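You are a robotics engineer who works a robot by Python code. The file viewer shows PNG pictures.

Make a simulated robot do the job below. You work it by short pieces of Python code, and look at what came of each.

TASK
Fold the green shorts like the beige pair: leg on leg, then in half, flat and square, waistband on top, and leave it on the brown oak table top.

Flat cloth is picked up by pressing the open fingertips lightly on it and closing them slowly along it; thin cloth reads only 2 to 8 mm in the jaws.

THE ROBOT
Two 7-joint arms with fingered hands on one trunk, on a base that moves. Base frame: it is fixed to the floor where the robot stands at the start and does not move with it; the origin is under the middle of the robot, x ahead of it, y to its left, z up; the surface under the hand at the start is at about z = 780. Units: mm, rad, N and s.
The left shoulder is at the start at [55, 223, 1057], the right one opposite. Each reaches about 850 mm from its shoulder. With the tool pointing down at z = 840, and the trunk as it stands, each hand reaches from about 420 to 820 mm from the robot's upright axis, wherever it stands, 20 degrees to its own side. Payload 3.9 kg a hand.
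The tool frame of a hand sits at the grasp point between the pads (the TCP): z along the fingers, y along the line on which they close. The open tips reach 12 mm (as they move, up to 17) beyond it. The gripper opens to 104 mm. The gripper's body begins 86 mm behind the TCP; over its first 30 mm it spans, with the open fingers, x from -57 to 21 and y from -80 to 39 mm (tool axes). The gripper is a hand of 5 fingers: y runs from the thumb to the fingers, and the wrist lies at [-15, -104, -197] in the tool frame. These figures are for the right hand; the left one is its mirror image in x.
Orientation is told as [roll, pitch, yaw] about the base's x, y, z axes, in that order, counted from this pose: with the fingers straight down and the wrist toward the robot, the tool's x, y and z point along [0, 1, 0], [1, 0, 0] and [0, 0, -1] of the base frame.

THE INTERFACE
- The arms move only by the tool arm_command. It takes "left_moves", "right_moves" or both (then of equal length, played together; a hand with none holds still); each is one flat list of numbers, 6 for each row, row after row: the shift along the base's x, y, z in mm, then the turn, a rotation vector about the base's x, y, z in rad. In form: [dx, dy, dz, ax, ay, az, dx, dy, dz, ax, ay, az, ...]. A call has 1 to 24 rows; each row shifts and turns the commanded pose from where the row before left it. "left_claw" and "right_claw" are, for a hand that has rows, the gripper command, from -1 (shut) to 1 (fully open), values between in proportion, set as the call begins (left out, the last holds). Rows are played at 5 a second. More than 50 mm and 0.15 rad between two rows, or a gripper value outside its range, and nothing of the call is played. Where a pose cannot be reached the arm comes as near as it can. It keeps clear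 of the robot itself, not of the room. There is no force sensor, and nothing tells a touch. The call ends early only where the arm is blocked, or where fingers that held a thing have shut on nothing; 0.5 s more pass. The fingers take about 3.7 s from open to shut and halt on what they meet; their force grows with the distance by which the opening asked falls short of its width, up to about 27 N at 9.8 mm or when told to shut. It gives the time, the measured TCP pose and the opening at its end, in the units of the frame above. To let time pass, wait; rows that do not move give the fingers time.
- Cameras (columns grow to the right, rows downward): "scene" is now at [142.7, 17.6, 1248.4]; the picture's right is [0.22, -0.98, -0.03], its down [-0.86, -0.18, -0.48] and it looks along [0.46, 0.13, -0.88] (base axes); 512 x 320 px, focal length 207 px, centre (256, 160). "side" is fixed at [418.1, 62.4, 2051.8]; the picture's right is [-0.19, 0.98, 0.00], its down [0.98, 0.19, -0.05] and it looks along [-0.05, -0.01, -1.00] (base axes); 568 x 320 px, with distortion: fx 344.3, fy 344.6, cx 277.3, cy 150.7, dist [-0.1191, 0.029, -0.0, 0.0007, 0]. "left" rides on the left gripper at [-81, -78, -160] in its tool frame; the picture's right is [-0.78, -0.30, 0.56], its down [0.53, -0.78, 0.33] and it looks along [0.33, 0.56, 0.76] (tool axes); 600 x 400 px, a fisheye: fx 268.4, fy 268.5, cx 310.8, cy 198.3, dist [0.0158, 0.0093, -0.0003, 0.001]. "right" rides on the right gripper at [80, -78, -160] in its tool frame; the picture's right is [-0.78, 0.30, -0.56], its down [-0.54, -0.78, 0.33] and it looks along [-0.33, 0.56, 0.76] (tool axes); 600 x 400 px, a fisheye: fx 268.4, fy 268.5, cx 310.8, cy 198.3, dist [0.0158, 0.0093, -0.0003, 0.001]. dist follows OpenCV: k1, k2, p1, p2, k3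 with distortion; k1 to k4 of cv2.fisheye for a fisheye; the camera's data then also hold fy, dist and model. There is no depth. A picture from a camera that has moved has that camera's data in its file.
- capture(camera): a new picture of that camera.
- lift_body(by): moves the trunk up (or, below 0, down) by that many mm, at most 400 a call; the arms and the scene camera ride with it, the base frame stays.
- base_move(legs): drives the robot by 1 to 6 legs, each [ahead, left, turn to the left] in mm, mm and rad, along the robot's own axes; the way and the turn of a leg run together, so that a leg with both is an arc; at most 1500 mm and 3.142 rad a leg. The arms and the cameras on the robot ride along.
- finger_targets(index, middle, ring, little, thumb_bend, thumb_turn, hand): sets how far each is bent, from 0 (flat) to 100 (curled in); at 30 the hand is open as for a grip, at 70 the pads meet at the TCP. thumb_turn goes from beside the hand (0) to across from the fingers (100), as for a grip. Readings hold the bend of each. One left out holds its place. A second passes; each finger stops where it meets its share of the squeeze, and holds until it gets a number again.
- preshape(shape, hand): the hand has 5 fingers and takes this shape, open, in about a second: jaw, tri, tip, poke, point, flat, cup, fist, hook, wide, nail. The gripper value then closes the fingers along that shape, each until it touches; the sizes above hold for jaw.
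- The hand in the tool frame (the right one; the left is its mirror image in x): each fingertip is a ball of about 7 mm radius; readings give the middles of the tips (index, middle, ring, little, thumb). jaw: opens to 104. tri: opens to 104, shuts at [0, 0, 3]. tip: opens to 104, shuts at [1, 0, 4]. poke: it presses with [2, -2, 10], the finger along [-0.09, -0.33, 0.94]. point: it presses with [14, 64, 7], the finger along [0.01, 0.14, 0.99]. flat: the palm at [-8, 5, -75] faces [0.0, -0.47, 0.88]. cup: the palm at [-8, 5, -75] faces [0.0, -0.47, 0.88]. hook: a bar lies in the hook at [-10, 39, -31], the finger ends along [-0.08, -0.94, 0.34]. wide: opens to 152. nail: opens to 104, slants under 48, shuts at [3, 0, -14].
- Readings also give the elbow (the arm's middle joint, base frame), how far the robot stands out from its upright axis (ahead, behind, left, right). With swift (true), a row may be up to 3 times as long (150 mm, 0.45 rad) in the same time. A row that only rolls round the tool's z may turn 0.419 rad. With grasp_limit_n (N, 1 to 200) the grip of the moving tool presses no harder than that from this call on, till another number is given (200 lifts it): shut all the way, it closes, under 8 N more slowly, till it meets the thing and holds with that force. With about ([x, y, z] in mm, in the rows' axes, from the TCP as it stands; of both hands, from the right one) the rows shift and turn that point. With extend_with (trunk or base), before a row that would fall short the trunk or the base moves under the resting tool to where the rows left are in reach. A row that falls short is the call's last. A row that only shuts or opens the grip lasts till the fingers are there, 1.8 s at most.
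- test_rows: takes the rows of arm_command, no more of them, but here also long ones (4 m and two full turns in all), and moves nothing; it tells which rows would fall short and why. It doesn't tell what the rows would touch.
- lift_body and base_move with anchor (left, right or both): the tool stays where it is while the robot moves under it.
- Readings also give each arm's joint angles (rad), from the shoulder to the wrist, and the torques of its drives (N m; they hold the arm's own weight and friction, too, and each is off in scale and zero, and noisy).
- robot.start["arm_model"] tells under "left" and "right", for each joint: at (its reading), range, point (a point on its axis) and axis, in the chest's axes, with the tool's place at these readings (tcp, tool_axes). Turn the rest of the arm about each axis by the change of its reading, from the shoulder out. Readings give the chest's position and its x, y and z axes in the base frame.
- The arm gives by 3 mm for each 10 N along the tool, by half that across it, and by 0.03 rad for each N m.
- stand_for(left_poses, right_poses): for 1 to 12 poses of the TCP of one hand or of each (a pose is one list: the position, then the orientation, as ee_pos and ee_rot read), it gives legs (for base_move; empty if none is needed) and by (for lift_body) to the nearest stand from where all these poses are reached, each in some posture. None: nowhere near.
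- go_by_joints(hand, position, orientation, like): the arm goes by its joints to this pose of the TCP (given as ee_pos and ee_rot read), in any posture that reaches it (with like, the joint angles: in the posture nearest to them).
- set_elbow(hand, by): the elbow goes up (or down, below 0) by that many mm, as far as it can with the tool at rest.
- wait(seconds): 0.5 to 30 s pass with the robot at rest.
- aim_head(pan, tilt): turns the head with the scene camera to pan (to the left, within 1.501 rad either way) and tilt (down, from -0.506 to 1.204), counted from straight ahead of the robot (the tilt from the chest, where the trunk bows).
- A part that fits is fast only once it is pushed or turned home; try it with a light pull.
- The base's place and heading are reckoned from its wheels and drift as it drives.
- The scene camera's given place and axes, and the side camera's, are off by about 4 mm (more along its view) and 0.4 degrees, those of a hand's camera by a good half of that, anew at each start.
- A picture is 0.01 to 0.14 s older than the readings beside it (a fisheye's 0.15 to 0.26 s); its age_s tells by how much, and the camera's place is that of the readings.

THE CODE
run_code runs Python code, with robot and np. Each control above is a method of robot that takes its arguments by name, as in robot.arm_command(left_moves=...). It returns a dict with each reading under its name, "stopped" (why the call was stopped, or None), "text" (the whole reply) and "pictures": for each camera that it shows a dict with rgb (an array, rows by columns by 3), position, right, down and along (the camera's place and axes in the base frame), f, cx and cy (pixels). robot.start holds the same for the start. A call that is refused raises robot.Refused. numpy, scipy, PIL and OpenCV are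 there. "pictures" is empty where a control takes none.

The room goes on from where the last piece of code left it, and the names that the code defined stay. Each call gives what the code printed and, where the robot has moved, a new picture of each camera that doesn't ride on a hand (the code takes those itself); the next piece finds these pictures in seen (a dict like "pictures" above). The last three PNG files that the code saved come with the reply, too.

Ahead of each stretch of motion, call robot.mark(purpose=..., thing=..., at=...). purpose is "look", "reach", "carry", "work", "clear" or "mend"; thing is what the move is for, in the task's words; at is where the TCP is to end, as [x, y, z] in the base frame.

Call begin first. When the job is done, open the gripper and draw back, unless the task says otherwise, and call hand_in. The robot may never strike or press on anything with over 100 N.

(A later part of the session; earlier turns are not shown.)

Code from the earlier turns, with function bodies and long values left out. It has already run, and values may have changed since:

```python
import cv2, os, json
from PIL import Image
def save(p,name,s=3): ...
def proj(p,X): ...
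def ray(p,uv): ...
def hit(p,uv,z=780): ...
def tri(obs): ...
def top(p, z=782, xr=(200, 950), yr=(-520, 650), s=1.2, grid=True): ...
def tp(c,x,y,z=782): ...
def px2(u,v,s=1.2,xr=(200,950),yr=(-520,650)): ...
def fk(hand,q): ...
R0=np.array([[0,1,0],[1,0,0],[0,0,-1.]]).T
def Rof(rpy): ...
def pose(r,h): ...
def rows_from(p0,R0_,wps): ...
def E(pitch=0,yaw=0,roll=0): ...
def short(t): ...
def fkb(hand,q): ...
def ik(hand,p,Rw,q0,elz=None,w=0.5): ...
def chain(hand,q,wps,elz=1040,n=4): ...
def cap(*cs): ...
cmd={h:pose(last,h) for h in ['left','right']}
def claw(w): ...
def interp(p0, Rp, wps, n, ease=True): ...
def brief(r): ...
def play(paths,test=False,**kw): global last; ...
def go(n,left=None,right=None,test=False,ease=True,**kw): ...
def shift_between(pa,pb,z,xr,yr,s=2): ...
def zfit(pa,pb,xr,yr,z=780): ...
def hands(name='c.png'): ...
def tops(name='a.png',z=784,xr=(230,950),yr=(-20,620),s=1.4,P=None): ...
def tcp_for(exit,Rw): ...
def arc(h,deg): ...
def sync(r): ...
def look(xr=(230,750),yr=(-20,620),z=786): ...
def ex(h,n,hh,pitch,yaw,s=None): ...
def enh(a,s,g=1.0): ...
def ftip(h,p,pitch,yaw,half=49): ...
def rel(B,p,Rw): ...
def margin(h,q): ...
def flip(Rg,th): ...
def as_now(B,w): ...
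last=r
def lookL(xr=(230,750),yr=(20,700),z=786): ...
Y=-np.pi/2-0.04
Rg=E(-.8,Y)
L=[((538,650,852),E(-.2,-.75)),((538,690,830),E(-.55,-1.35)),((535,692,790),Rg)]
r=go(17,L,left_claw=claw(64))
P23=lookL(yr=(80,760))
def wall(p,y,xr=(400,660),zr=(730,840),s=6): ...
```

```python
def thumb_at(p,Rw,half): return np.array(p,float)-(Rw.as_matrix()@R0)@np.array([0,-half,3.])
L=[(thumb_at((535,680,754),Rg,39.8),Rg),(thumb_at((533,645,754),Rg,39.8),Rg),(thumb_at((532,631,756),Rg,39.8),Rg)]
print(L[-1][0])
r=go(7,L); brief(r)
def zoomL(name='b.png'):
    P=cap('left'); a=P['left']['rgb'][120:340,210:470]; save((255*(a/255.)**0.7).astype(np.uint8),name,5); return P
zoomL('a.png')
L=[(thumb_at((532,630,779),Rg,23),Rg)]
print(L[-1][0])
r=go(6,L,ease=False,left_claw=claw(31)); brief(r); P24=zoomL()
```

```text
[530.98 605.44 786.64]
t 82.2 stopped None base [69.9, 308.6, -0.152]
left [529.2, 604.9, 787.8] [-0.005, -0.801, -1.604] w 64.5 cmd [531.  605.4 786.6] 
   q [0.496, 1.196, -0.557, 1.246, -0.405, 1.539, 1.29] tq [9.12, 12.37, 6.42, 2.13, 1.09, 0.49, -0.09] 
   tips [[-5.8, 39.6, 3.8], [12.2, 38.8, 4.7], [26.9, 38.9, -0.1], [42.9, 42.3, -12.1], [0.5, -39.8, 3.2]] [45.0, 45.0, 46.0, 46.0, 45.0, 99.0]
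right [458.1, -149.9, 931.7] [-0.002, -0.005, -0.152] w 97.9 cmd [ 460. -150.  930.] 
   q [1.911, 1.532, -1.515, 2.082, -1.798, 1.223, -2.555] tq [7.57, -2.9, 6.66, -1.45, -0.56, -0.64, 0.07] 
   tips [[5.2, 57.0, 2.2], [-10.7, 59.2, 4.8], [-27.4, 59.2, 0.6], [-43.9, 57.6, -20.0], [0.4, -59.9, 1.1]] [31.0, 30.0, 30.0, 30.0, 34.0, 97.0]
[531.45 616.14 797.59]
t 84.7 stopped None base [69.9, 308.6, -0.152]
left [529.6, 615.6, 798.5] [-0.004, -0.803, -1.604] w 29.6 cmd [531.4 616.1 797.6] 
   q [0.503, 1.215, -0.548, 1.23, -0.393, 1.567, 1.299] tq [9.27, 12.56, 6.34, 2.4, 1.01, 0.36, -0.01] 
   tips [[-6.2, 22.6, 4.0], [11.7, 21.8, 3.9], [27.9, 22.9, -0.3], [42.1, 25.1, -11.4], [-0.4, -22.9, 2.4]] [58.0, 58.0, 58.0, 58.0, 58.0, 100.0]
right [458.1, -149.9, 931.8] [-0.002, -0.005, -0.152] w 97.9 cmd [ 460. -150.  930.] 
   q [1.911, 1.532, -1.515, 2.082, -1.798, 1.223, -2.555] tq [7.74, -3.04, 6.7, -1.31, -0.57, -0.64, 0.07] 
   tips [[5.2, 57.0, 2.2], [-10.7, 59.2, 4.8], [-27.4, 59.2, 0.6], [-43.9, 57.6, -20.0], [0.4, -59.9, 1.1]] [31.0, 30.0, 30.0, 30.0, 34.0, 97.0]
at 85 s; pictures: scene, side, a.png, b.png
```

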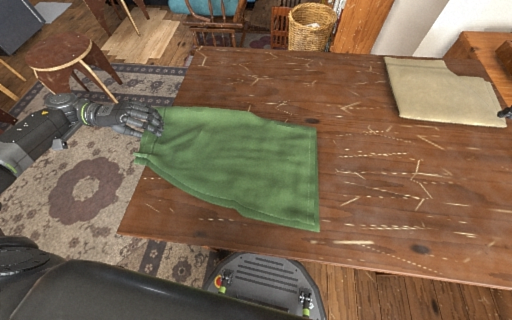

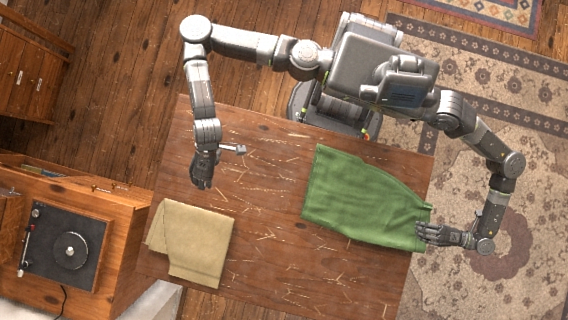

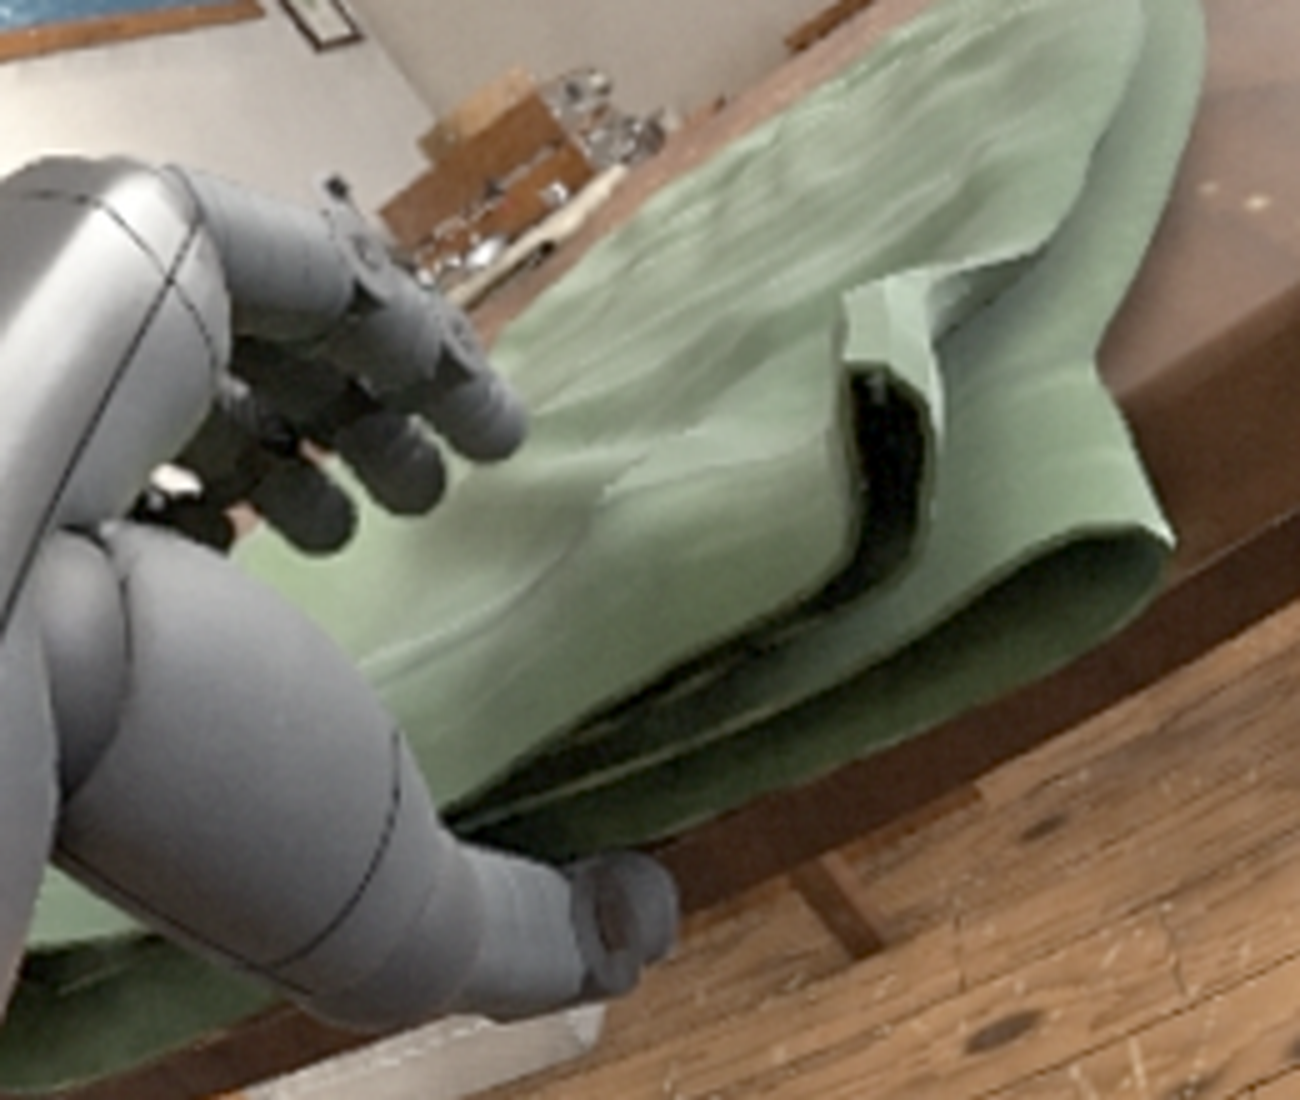

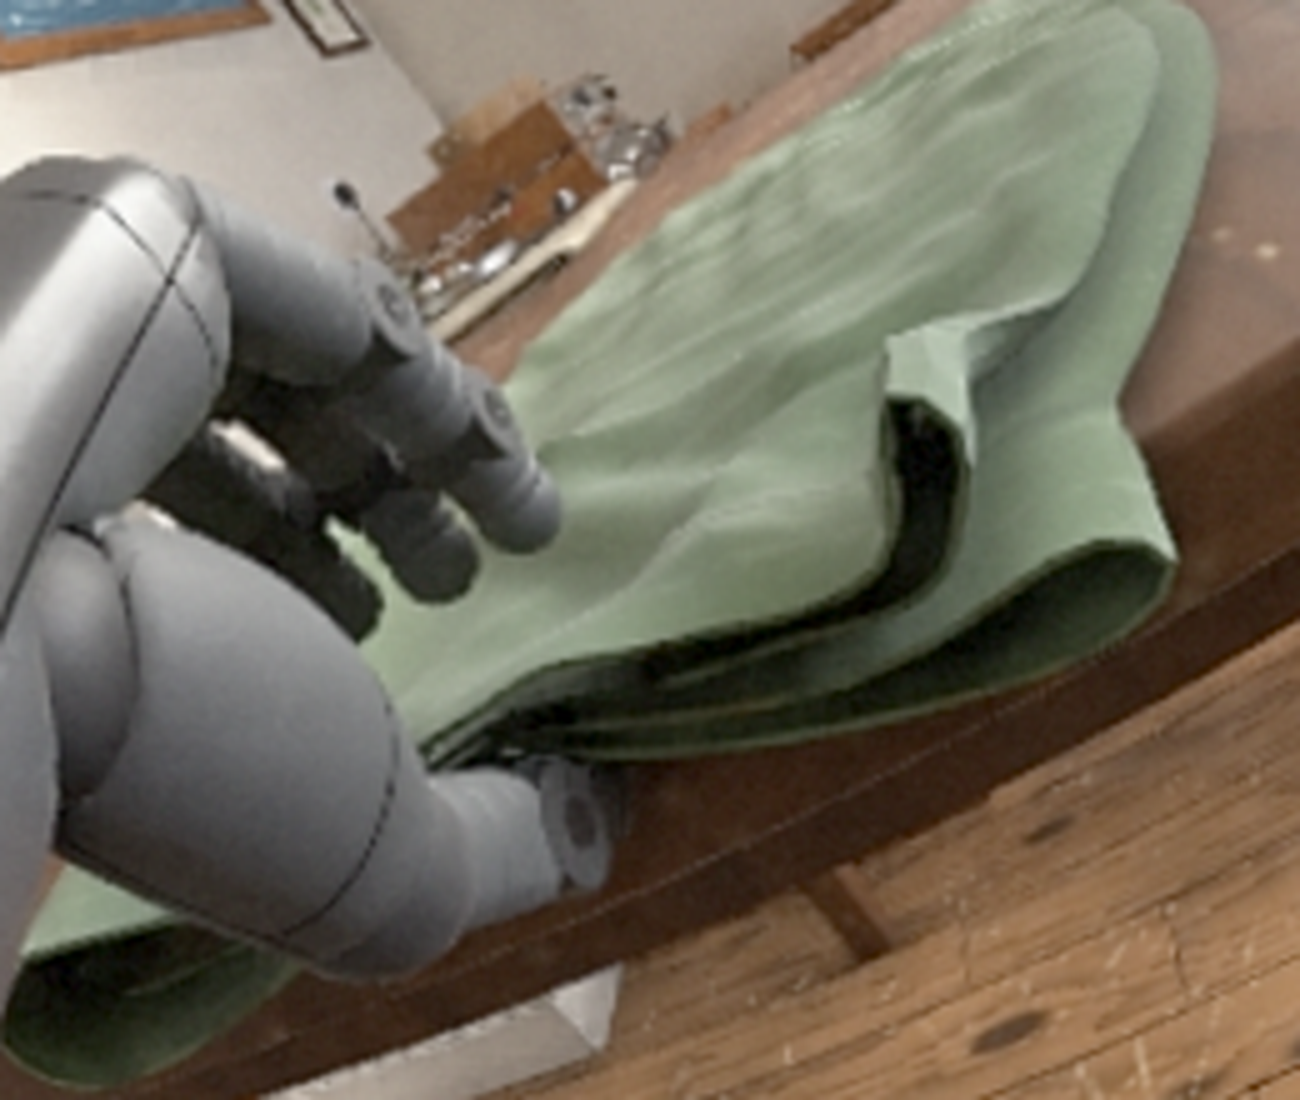

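```python
L=[(thumb_at((532,628,790),Rg,15),Rg),(thumb_at((532,624,797),Rg,9),Rg)]
paths={'left':interp(*cmd['left'],L,6,False)+[L[-1]]*3}
r=play(paths,left_claw=-1,grasp_limit_n=15); brief(r); P25=lookL(yr=(80,760)); zoomL()
```

```text
t 88.9 stopped None base [69.9, 308.6, -0.152]
left [530.3, 619.4, 805.9] [-0.004, -0.803, -1.604] w 0.0 cmd [531.8 619.9 805.5] 
   q [0.51, 1.225, -0.543, 1.23, -0.386, 1.578, 1.311] tq [8.81, 13.12, 6.27, 2.11, 1.05, 0.36, -0.04] 
   tips [[-6.7, 2.7, 4.1], [10.9, 4.6, 5.9], [27.9, 0.3, 0.7], [43.9, 2.5, -12.5], [-0.5, -13.7, 4.1]] [68.0, 70.0, 72.0, 72.0, 70.0, 100.0]
right [458.1, -149.9, 931.7] [-0.002, -0.005, -0.152] w 97.9 cmd [ 460. -150.  930.] 
   q [1.911, 1.532, -1.515, 2.082, -1.798, 1.223, -2.555] tq [7.65, -2.91, 6.79, -1.4, -0.57, -0.64, 0.07] 
   tips [[5.2, 57.0, 2.2], [-10.7, 59.2, 4.8], [-27.4, 59.2, 0.6], [-43.9, 57.6, -20.0], [0.4, -59.9, 1.1]] [31.0, 30.0, 30.0, 30.0, 34.0, 97.0]
at 91 s; pictures: scene, side, a.png, c.png, b.png
```

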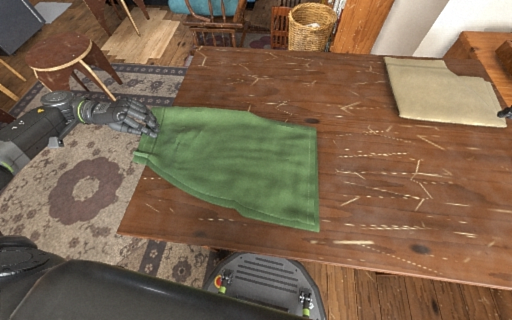

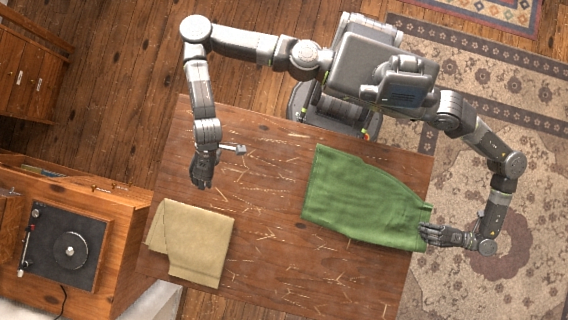

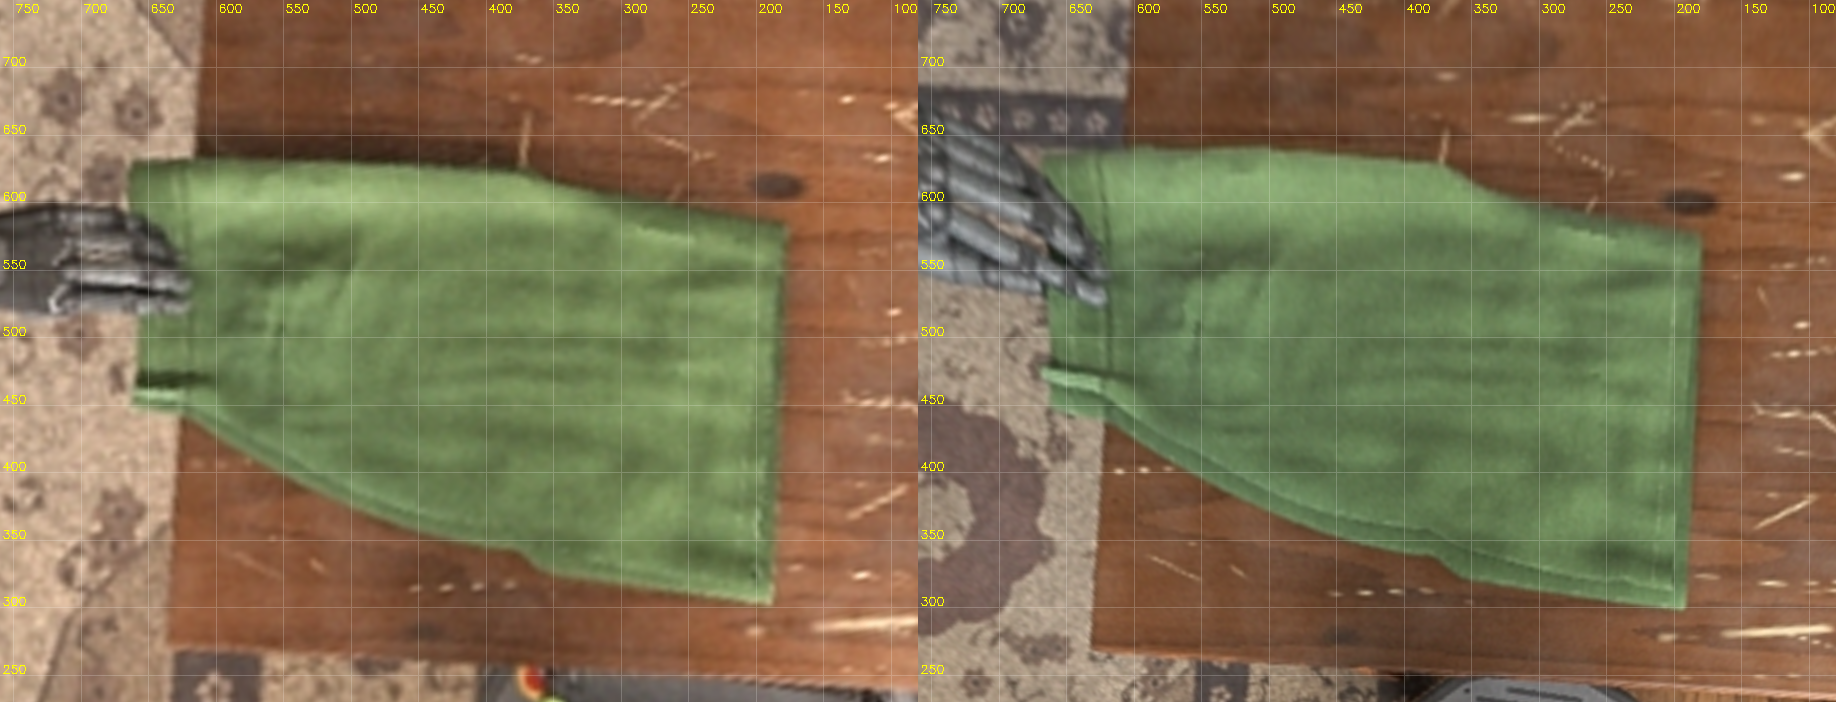

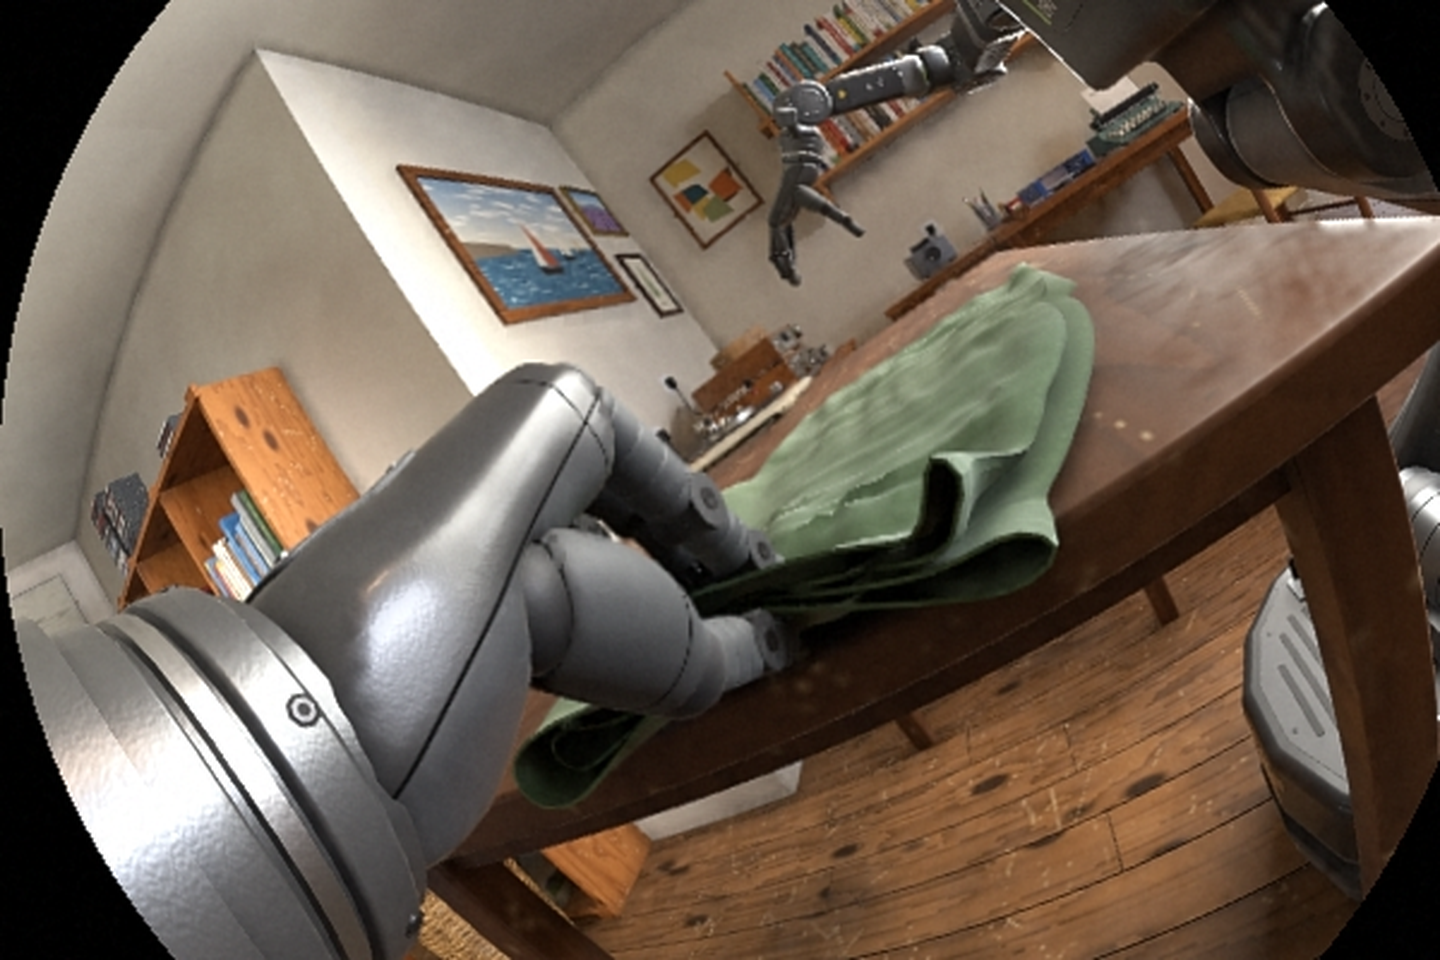

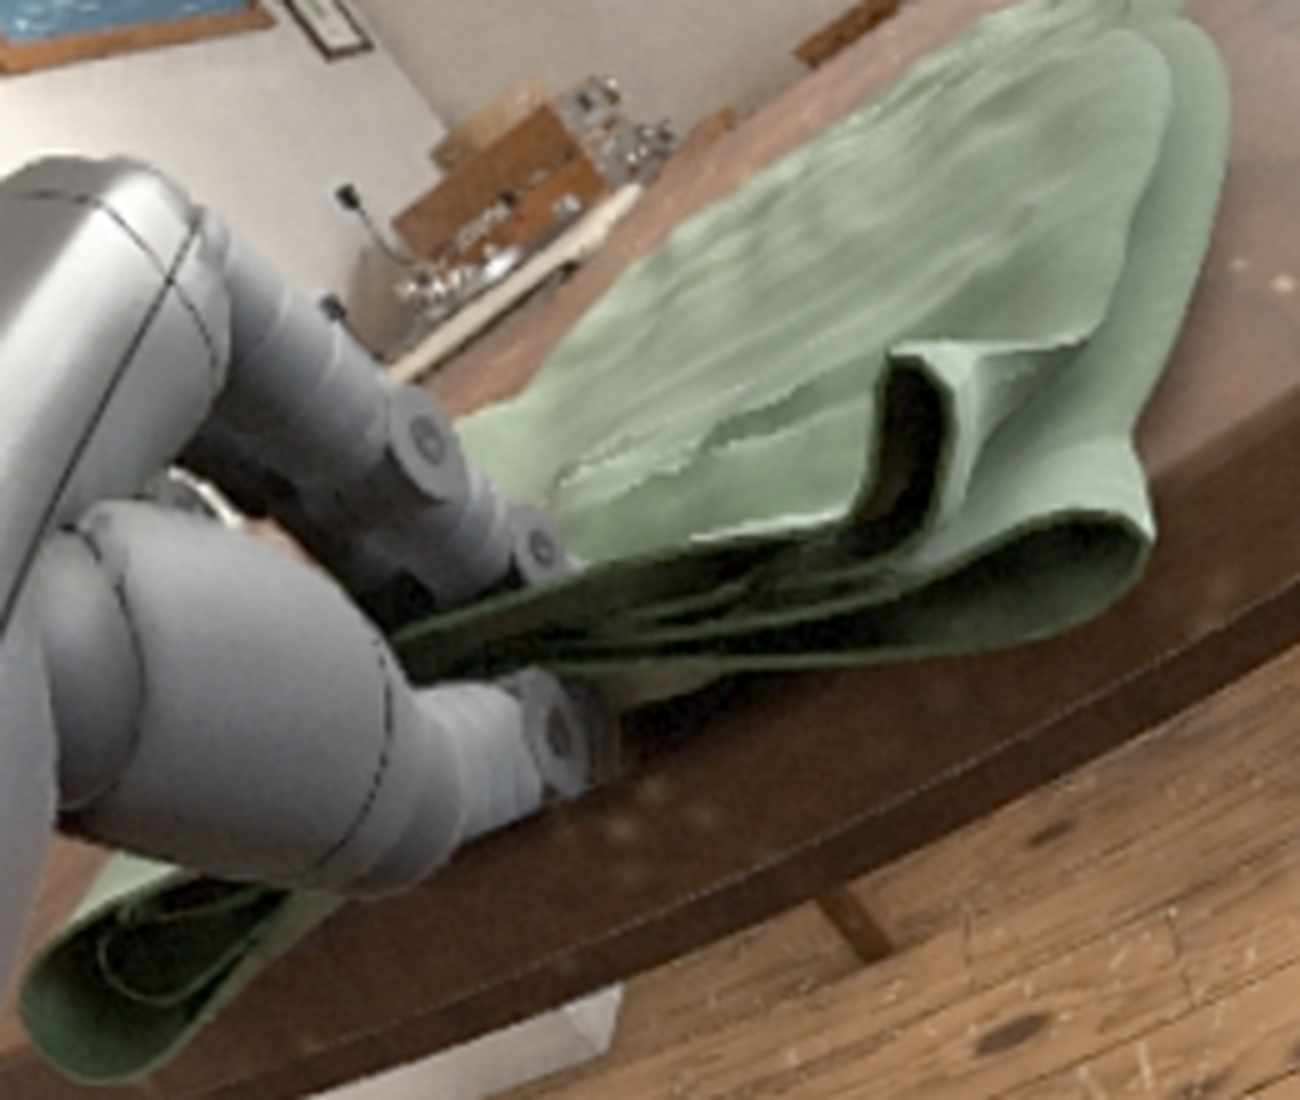

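```python
YF=403
def f2(n,h,pitch,yaw=None,dx=0):
    y=YF+n; return np.array([531.8+0.04*(y-620)+dx,y,790.+h]),E(pitch,Y if yaw is None else yaw)
up=[f2(205,38,-.7),f2(170,74,-.55),f2(110,130,-.32),f2(50,178,-.1),f2(0,198,.06)]
down=[f2(-50,180,.22),f2(-110,130,.42),f2(-170,76,.58),f2(-205,44,.68)]
print(play({'left':up+down},test=True))
robot.mark(purpose="work",thing="green shorts",at=[514,190,820])
r=go(13,up); brief(r); P26=lookL(yr=(80,760)); save(P26['scene']['rgb'][40:260,100:360],'s.png',5)
```

```text
every row is in reach
t 96.5 stopped None base [69.9, 308.6, -0.152]
left [521.8, 401.5, 989.3] [0.002, 0.059, -1.613] w 0.0 cmd [523.1 403.  988. ] 
   q [1.51, 0.829, -0.822, 1.88, -1.293, 1.63, 2.768] tq [14.25, 1.21, 6.8, 0.95, 0.28, -0.76, 0.02] 
   tips [[-6.9, 1.4, 4.4], [11.0, 2.5, 5.0], [27.9, 0.3, 0.7], [43.9, 2.5, -12.5], [-0.1, -14.6, 4.0]] [70.0, 71.0, 72.0, 72.0, 70.0, 100.0]
right [458.6, -151.0, 931.0] [-0.002, -0.003, -0.152] w 97.9 cmd [ 460. -150.  930.] 
   q [1.911, 1.534, -1.515, 2.082, -1.798, 1.223, -2.555] tq [7.72, -2.98, 6.87, -1.07, -0.53, -0.58, 0.08] 
   tips [[5.2, 57.0, 2.2], [-10.7, 59.2, 4.8], [-27.4, 59.2, 0.6], [-43.9, 57.6, -20.0], [0.4, -59.9, 1.1]] [31.0, 30.0, 30.0, 30.0, 34.0, 97.0]
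at 97 s; pictures: scene, side, a.png, c.png, s.png
```

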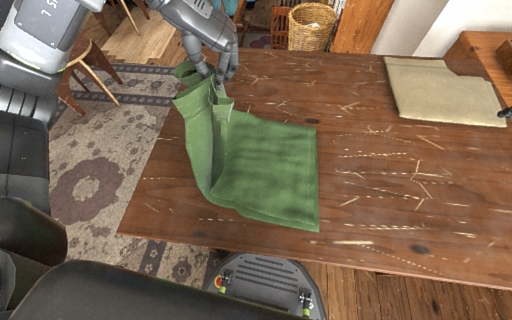

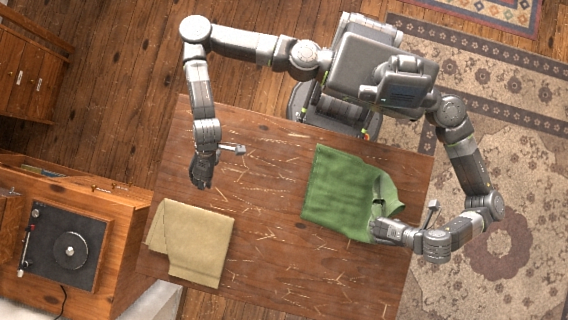

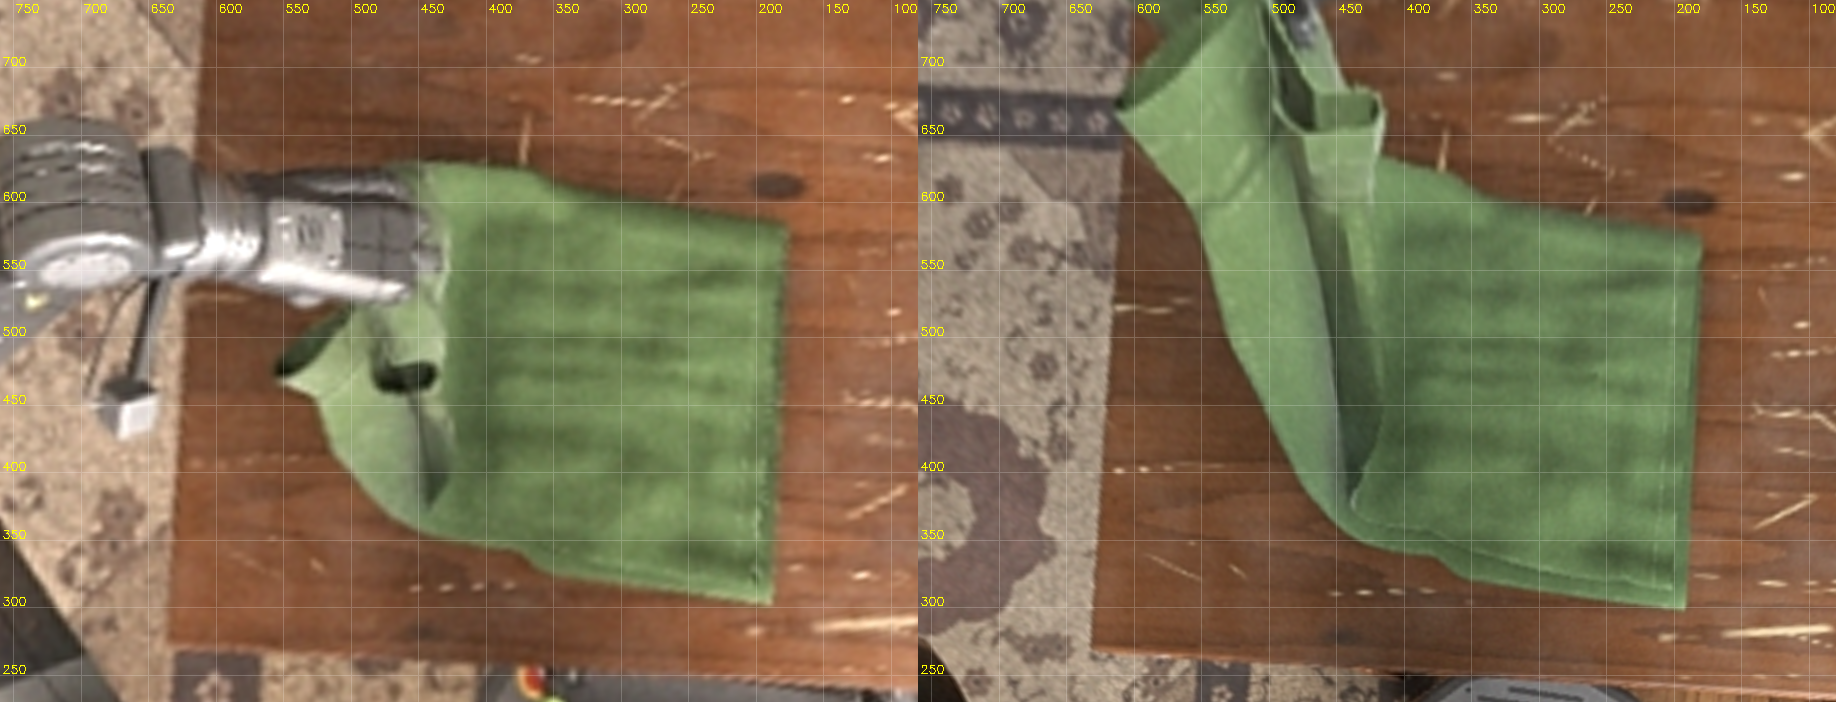

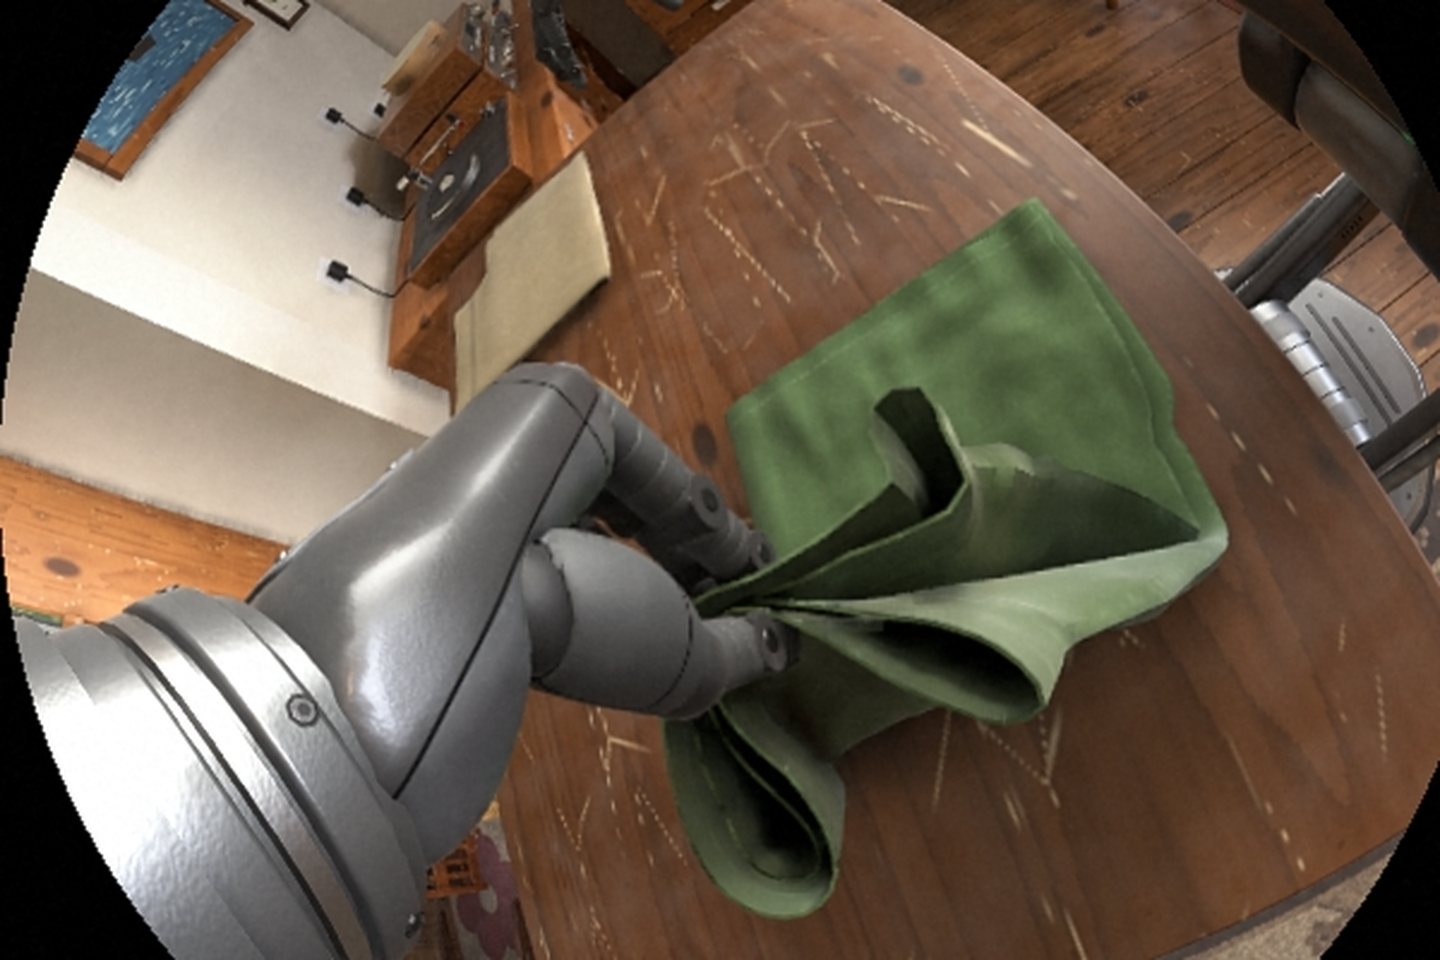

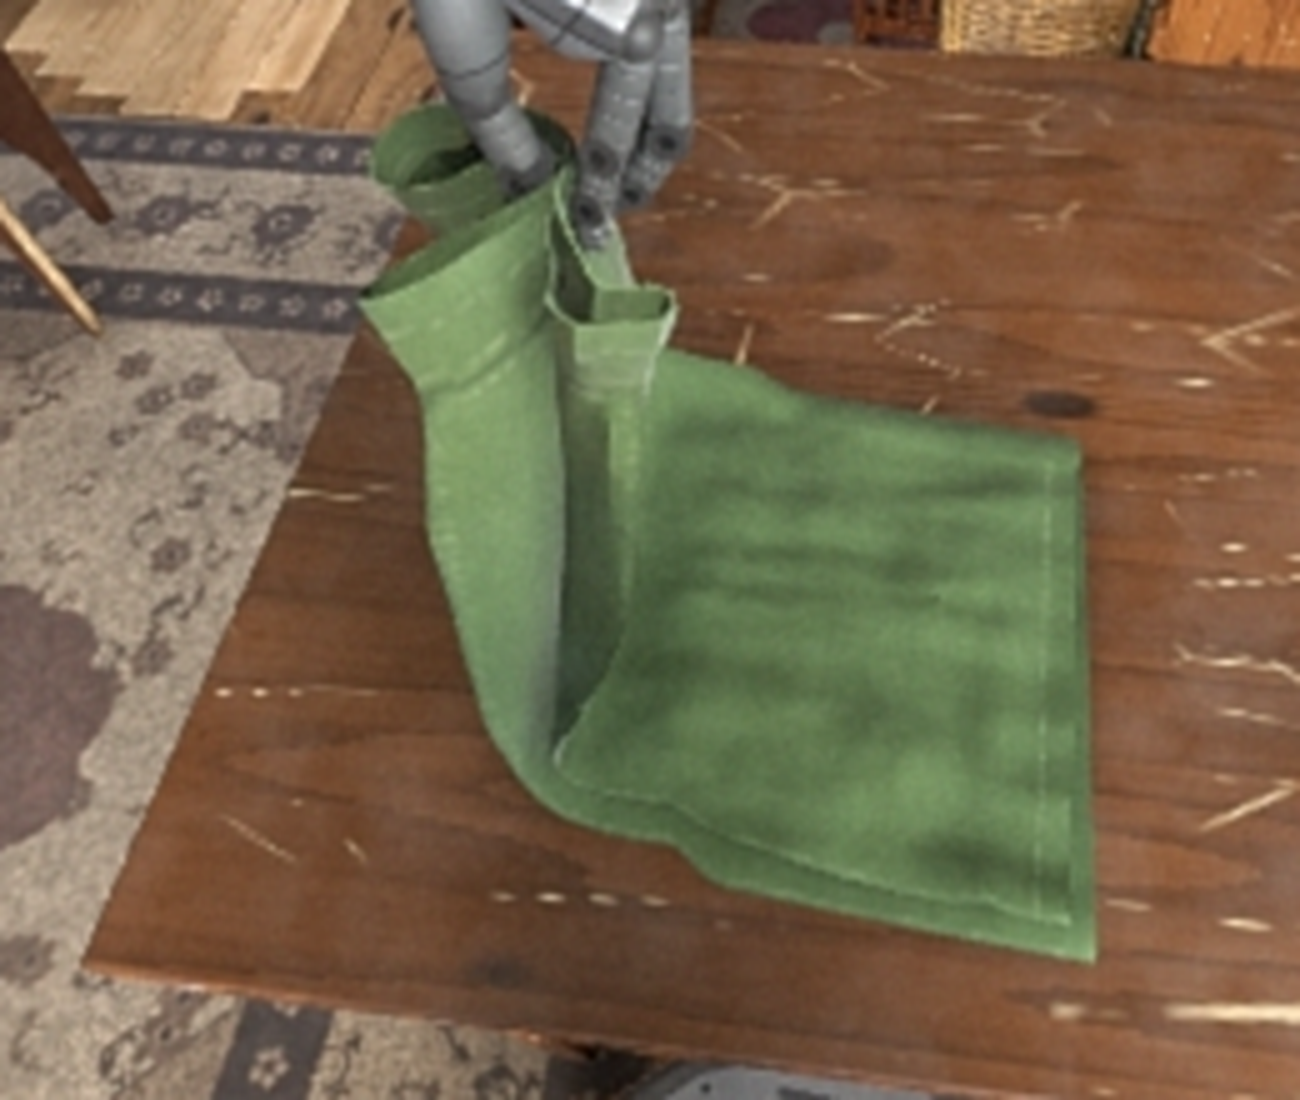

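```python
down=[f2(-50,184,.24,dx=-4),f2(-105,150,.45,dx=-10),f2(-150,112,.6,dx=-14)]
r=go(8,down); brief(r); P27=lookL(yr=(80,760)); save(P27['scene']['rgb'][40:260,140:400],'s.png',5)
```

```text
t 101.4 stopped None base [70.0, 308.6, -0.152]
left [501.5, 252.2, 904.0] [0.0, 0.602, -1.613] w 0.0 cmd [503.1 253.  902. ] 
   q [2.086, 0.218, -1.805, 1.614, -1.22, 1.367, 3.007] tq [16.52, 1.4, 7.08, -0.97, -0.07, -0.09, 0.0] 
   tips [[-6.9, 1.4, 4.4], [11.0, 2.5, 5.0], [27.9, 0.3, 0.7], [43.9, 2.5, -12.5], [-0.1, -14.6, 4.0]] [70.0, 71.0, 72.0, 72.0, 70.0, 100.0]
right [458.7, -151.1, 931.5] [-0.002, -0.005, -0.152] w 97.9 cmd [ 460. -150.  930.] 
   q [1.913, 1.532, -1.513, 2.086, -1.799, 1.227, -2.55] tq [7.23, -3.3, 6.54, -1.34, -0.65, -0.71, 0.1] 
   tips [[5.2, 57.0, 2.2], [-10.7, 59.2, 4.8], [-27.4, 59.2, 0.6], [-43.9, 57.6, -20.0], [0.4, -59.9, 1.1]] [31.0, 30.0, 30.0, 30.0, 34.0, 97.0]
at 102 s; pictures: scene, side, a.png, c.png, s.png
```

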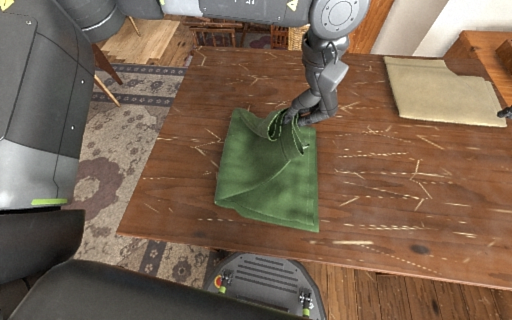

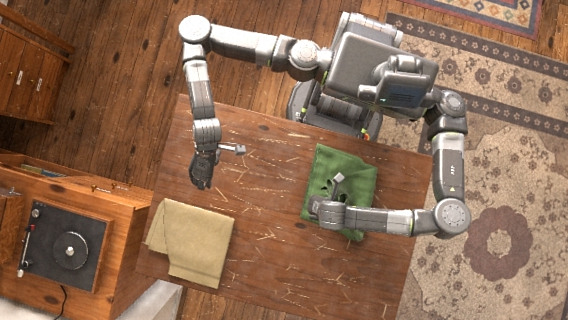

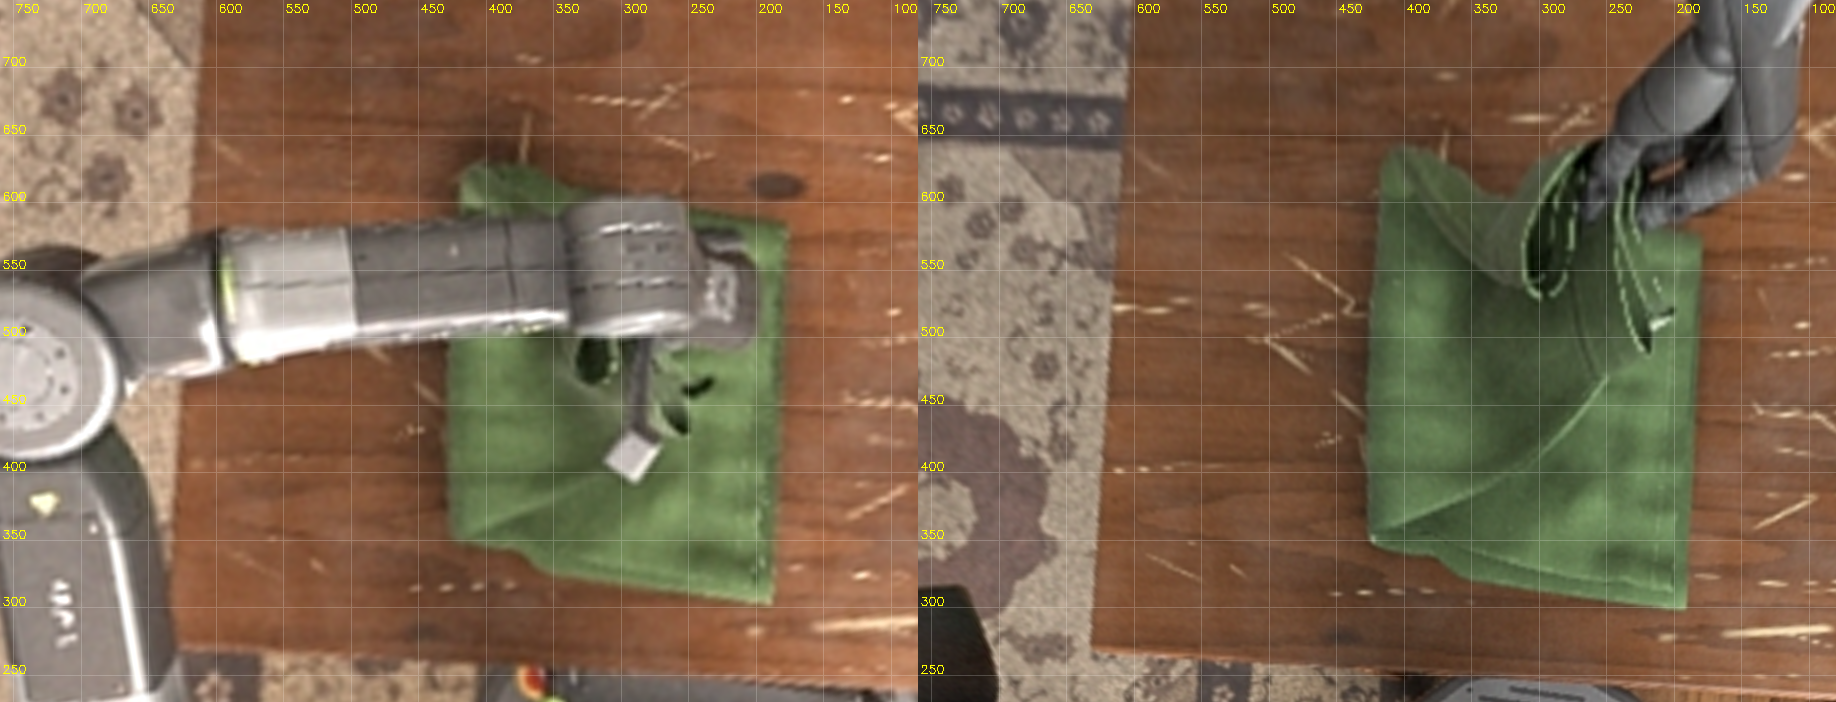

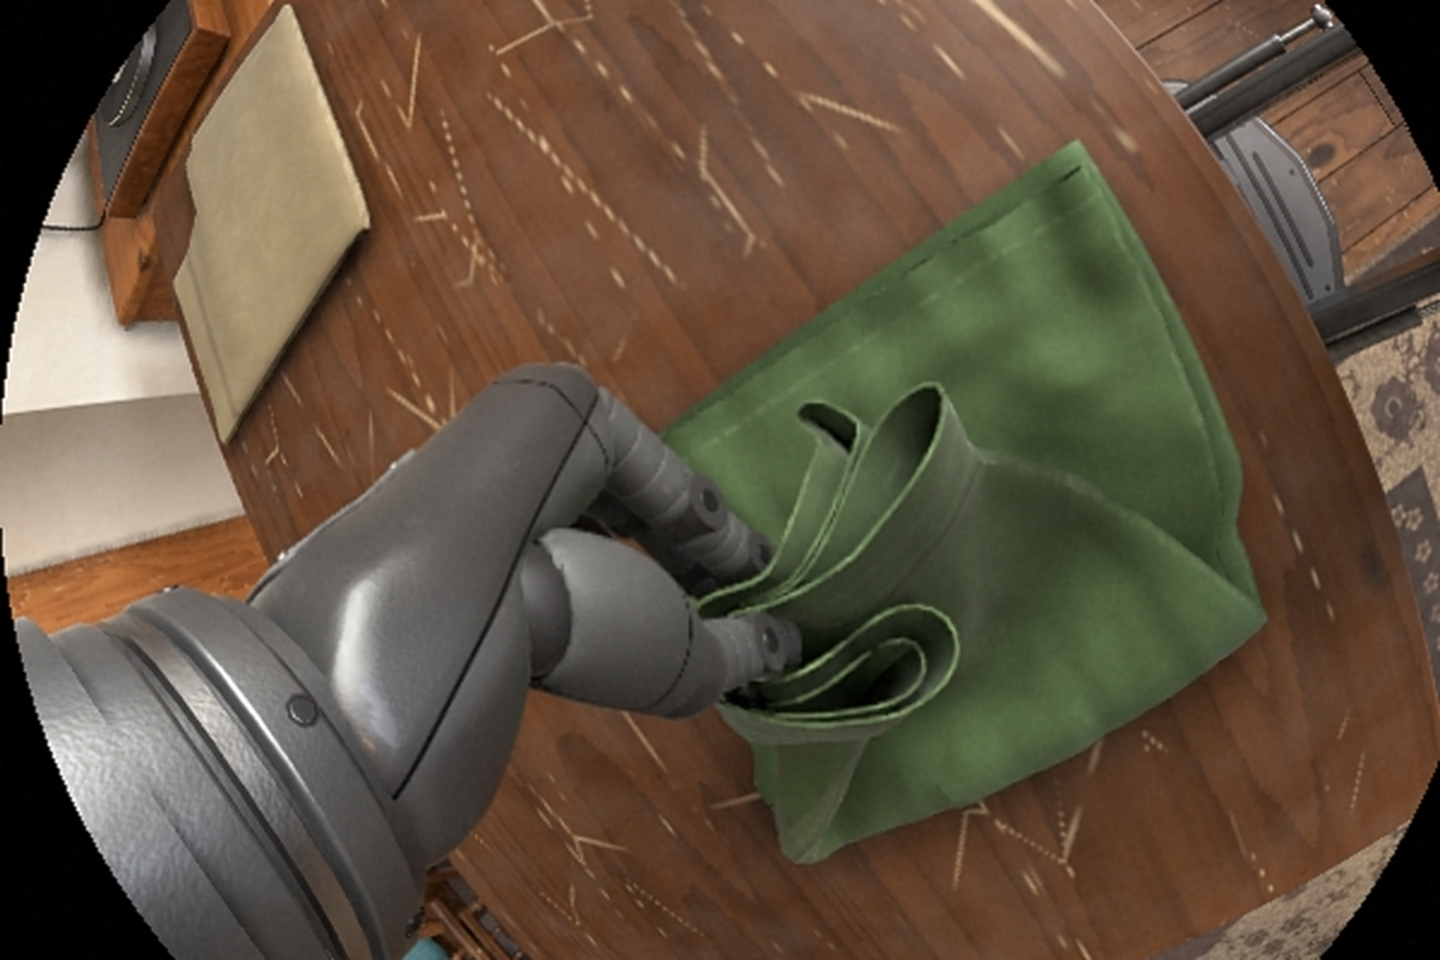

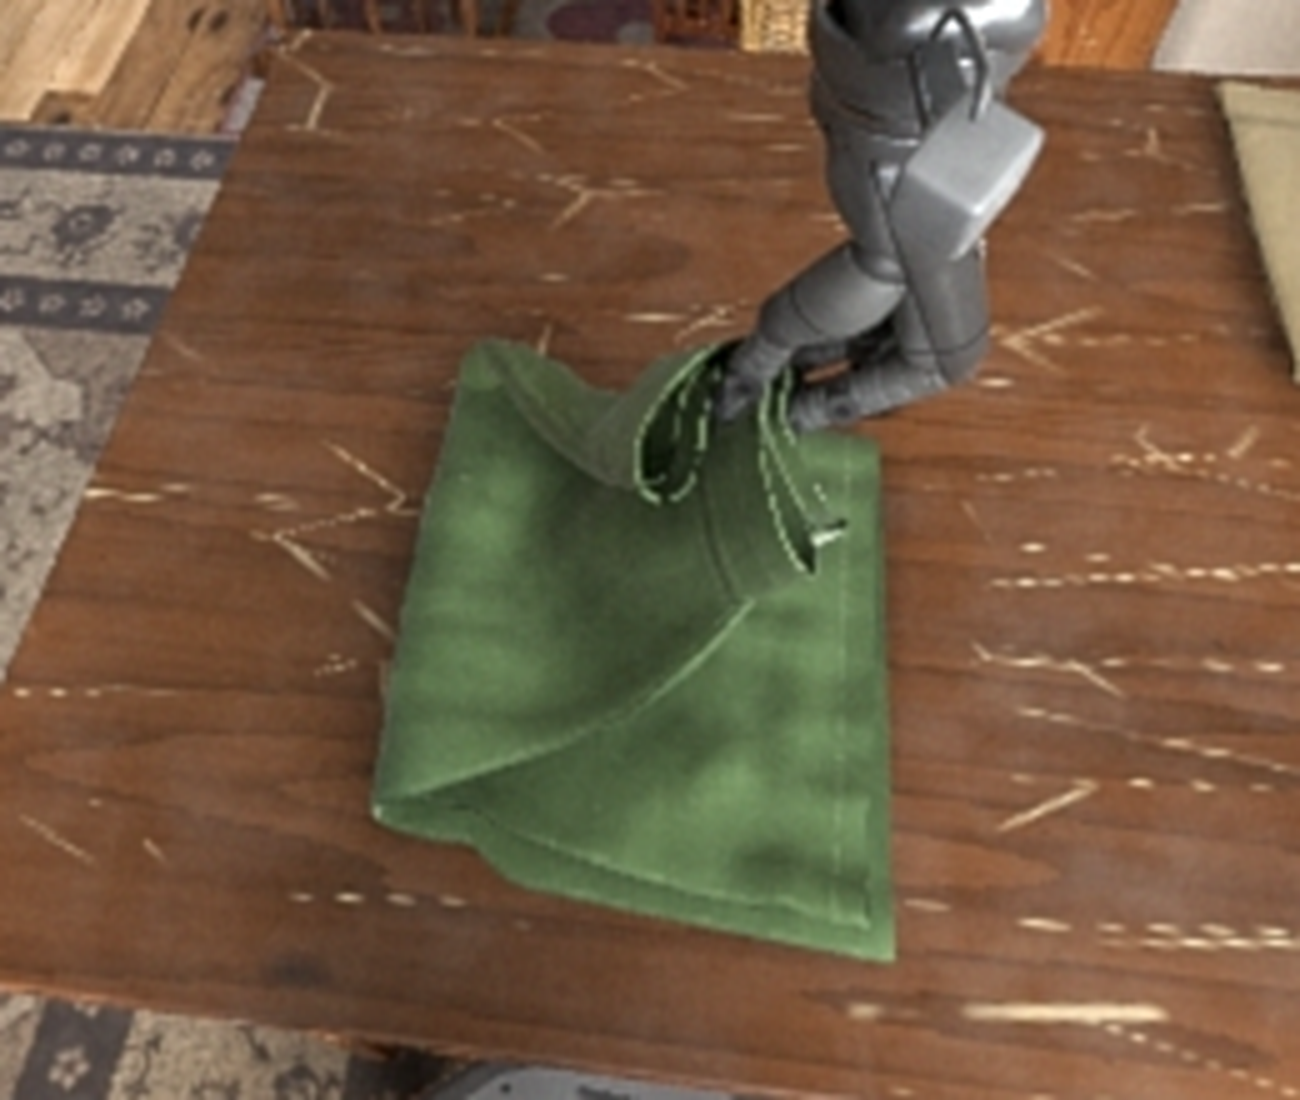

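```python
down=[f2(-180,80,.67,dx=-14),f2(-203,55,.72,dx=-7),f2(-217,36,.75,dx=3)]
print(go(8,down,test=True))
r=go(8,down); brief(r); P28=lookL(yr=(60,560),xr=(260,700)); save(P28['scene']['rgb'][70:250,180:380],'s.png',6)
```

```text
every row is in reach
t 106.0 stopped None base [69.9, 308.6, -0.152]
left [515.0, 184.8, 827.5] [0.0, 0.745, -1.611] w 0.0 cmd [517.4 186.  826. ] 
   q [1.868, -0.093, -1.815, 1.237, -1.368, 1.473, 2.978] tq [17.93, 0.85, 6.03, -0.12, -0.12, -0.04, -0.03] 
   tips [[-6.9, 1.4, 4.4], [11.0, 2.5, 5.0], [27.9, 0.3, 0.7], [43.9, 2.5, -12.5], [-0.1, -14.6, 4.0]] [70.0, 71.0, 72.0, 72.0, 70.0, 100.0]
right [458.3, -151.0, 931.3] [-0.002, -0.005, -0.152] w 97.9 cmd [ 460. -150.  930.] 
   q [1.913, 1.532, -1.513, 2.087, -1.799, 1.229, -2.55] tq [7.18, -3.1, 6.42, -1.21, -0.64, -0.7, 0.09] 
   tips [[5.2, 57.0, 2.2], [-10.7, 59.2, 4.8], [-27.4, 59.2, 0.6], [-43.9, 57.6, -20.0], [0.4, -59.9, 1.1]] [31.0, 30.0, 30.0, 30.0, 34.0, 97.0]
at 107 s; pictures: scene, side, a.png, c.png, s.png
```

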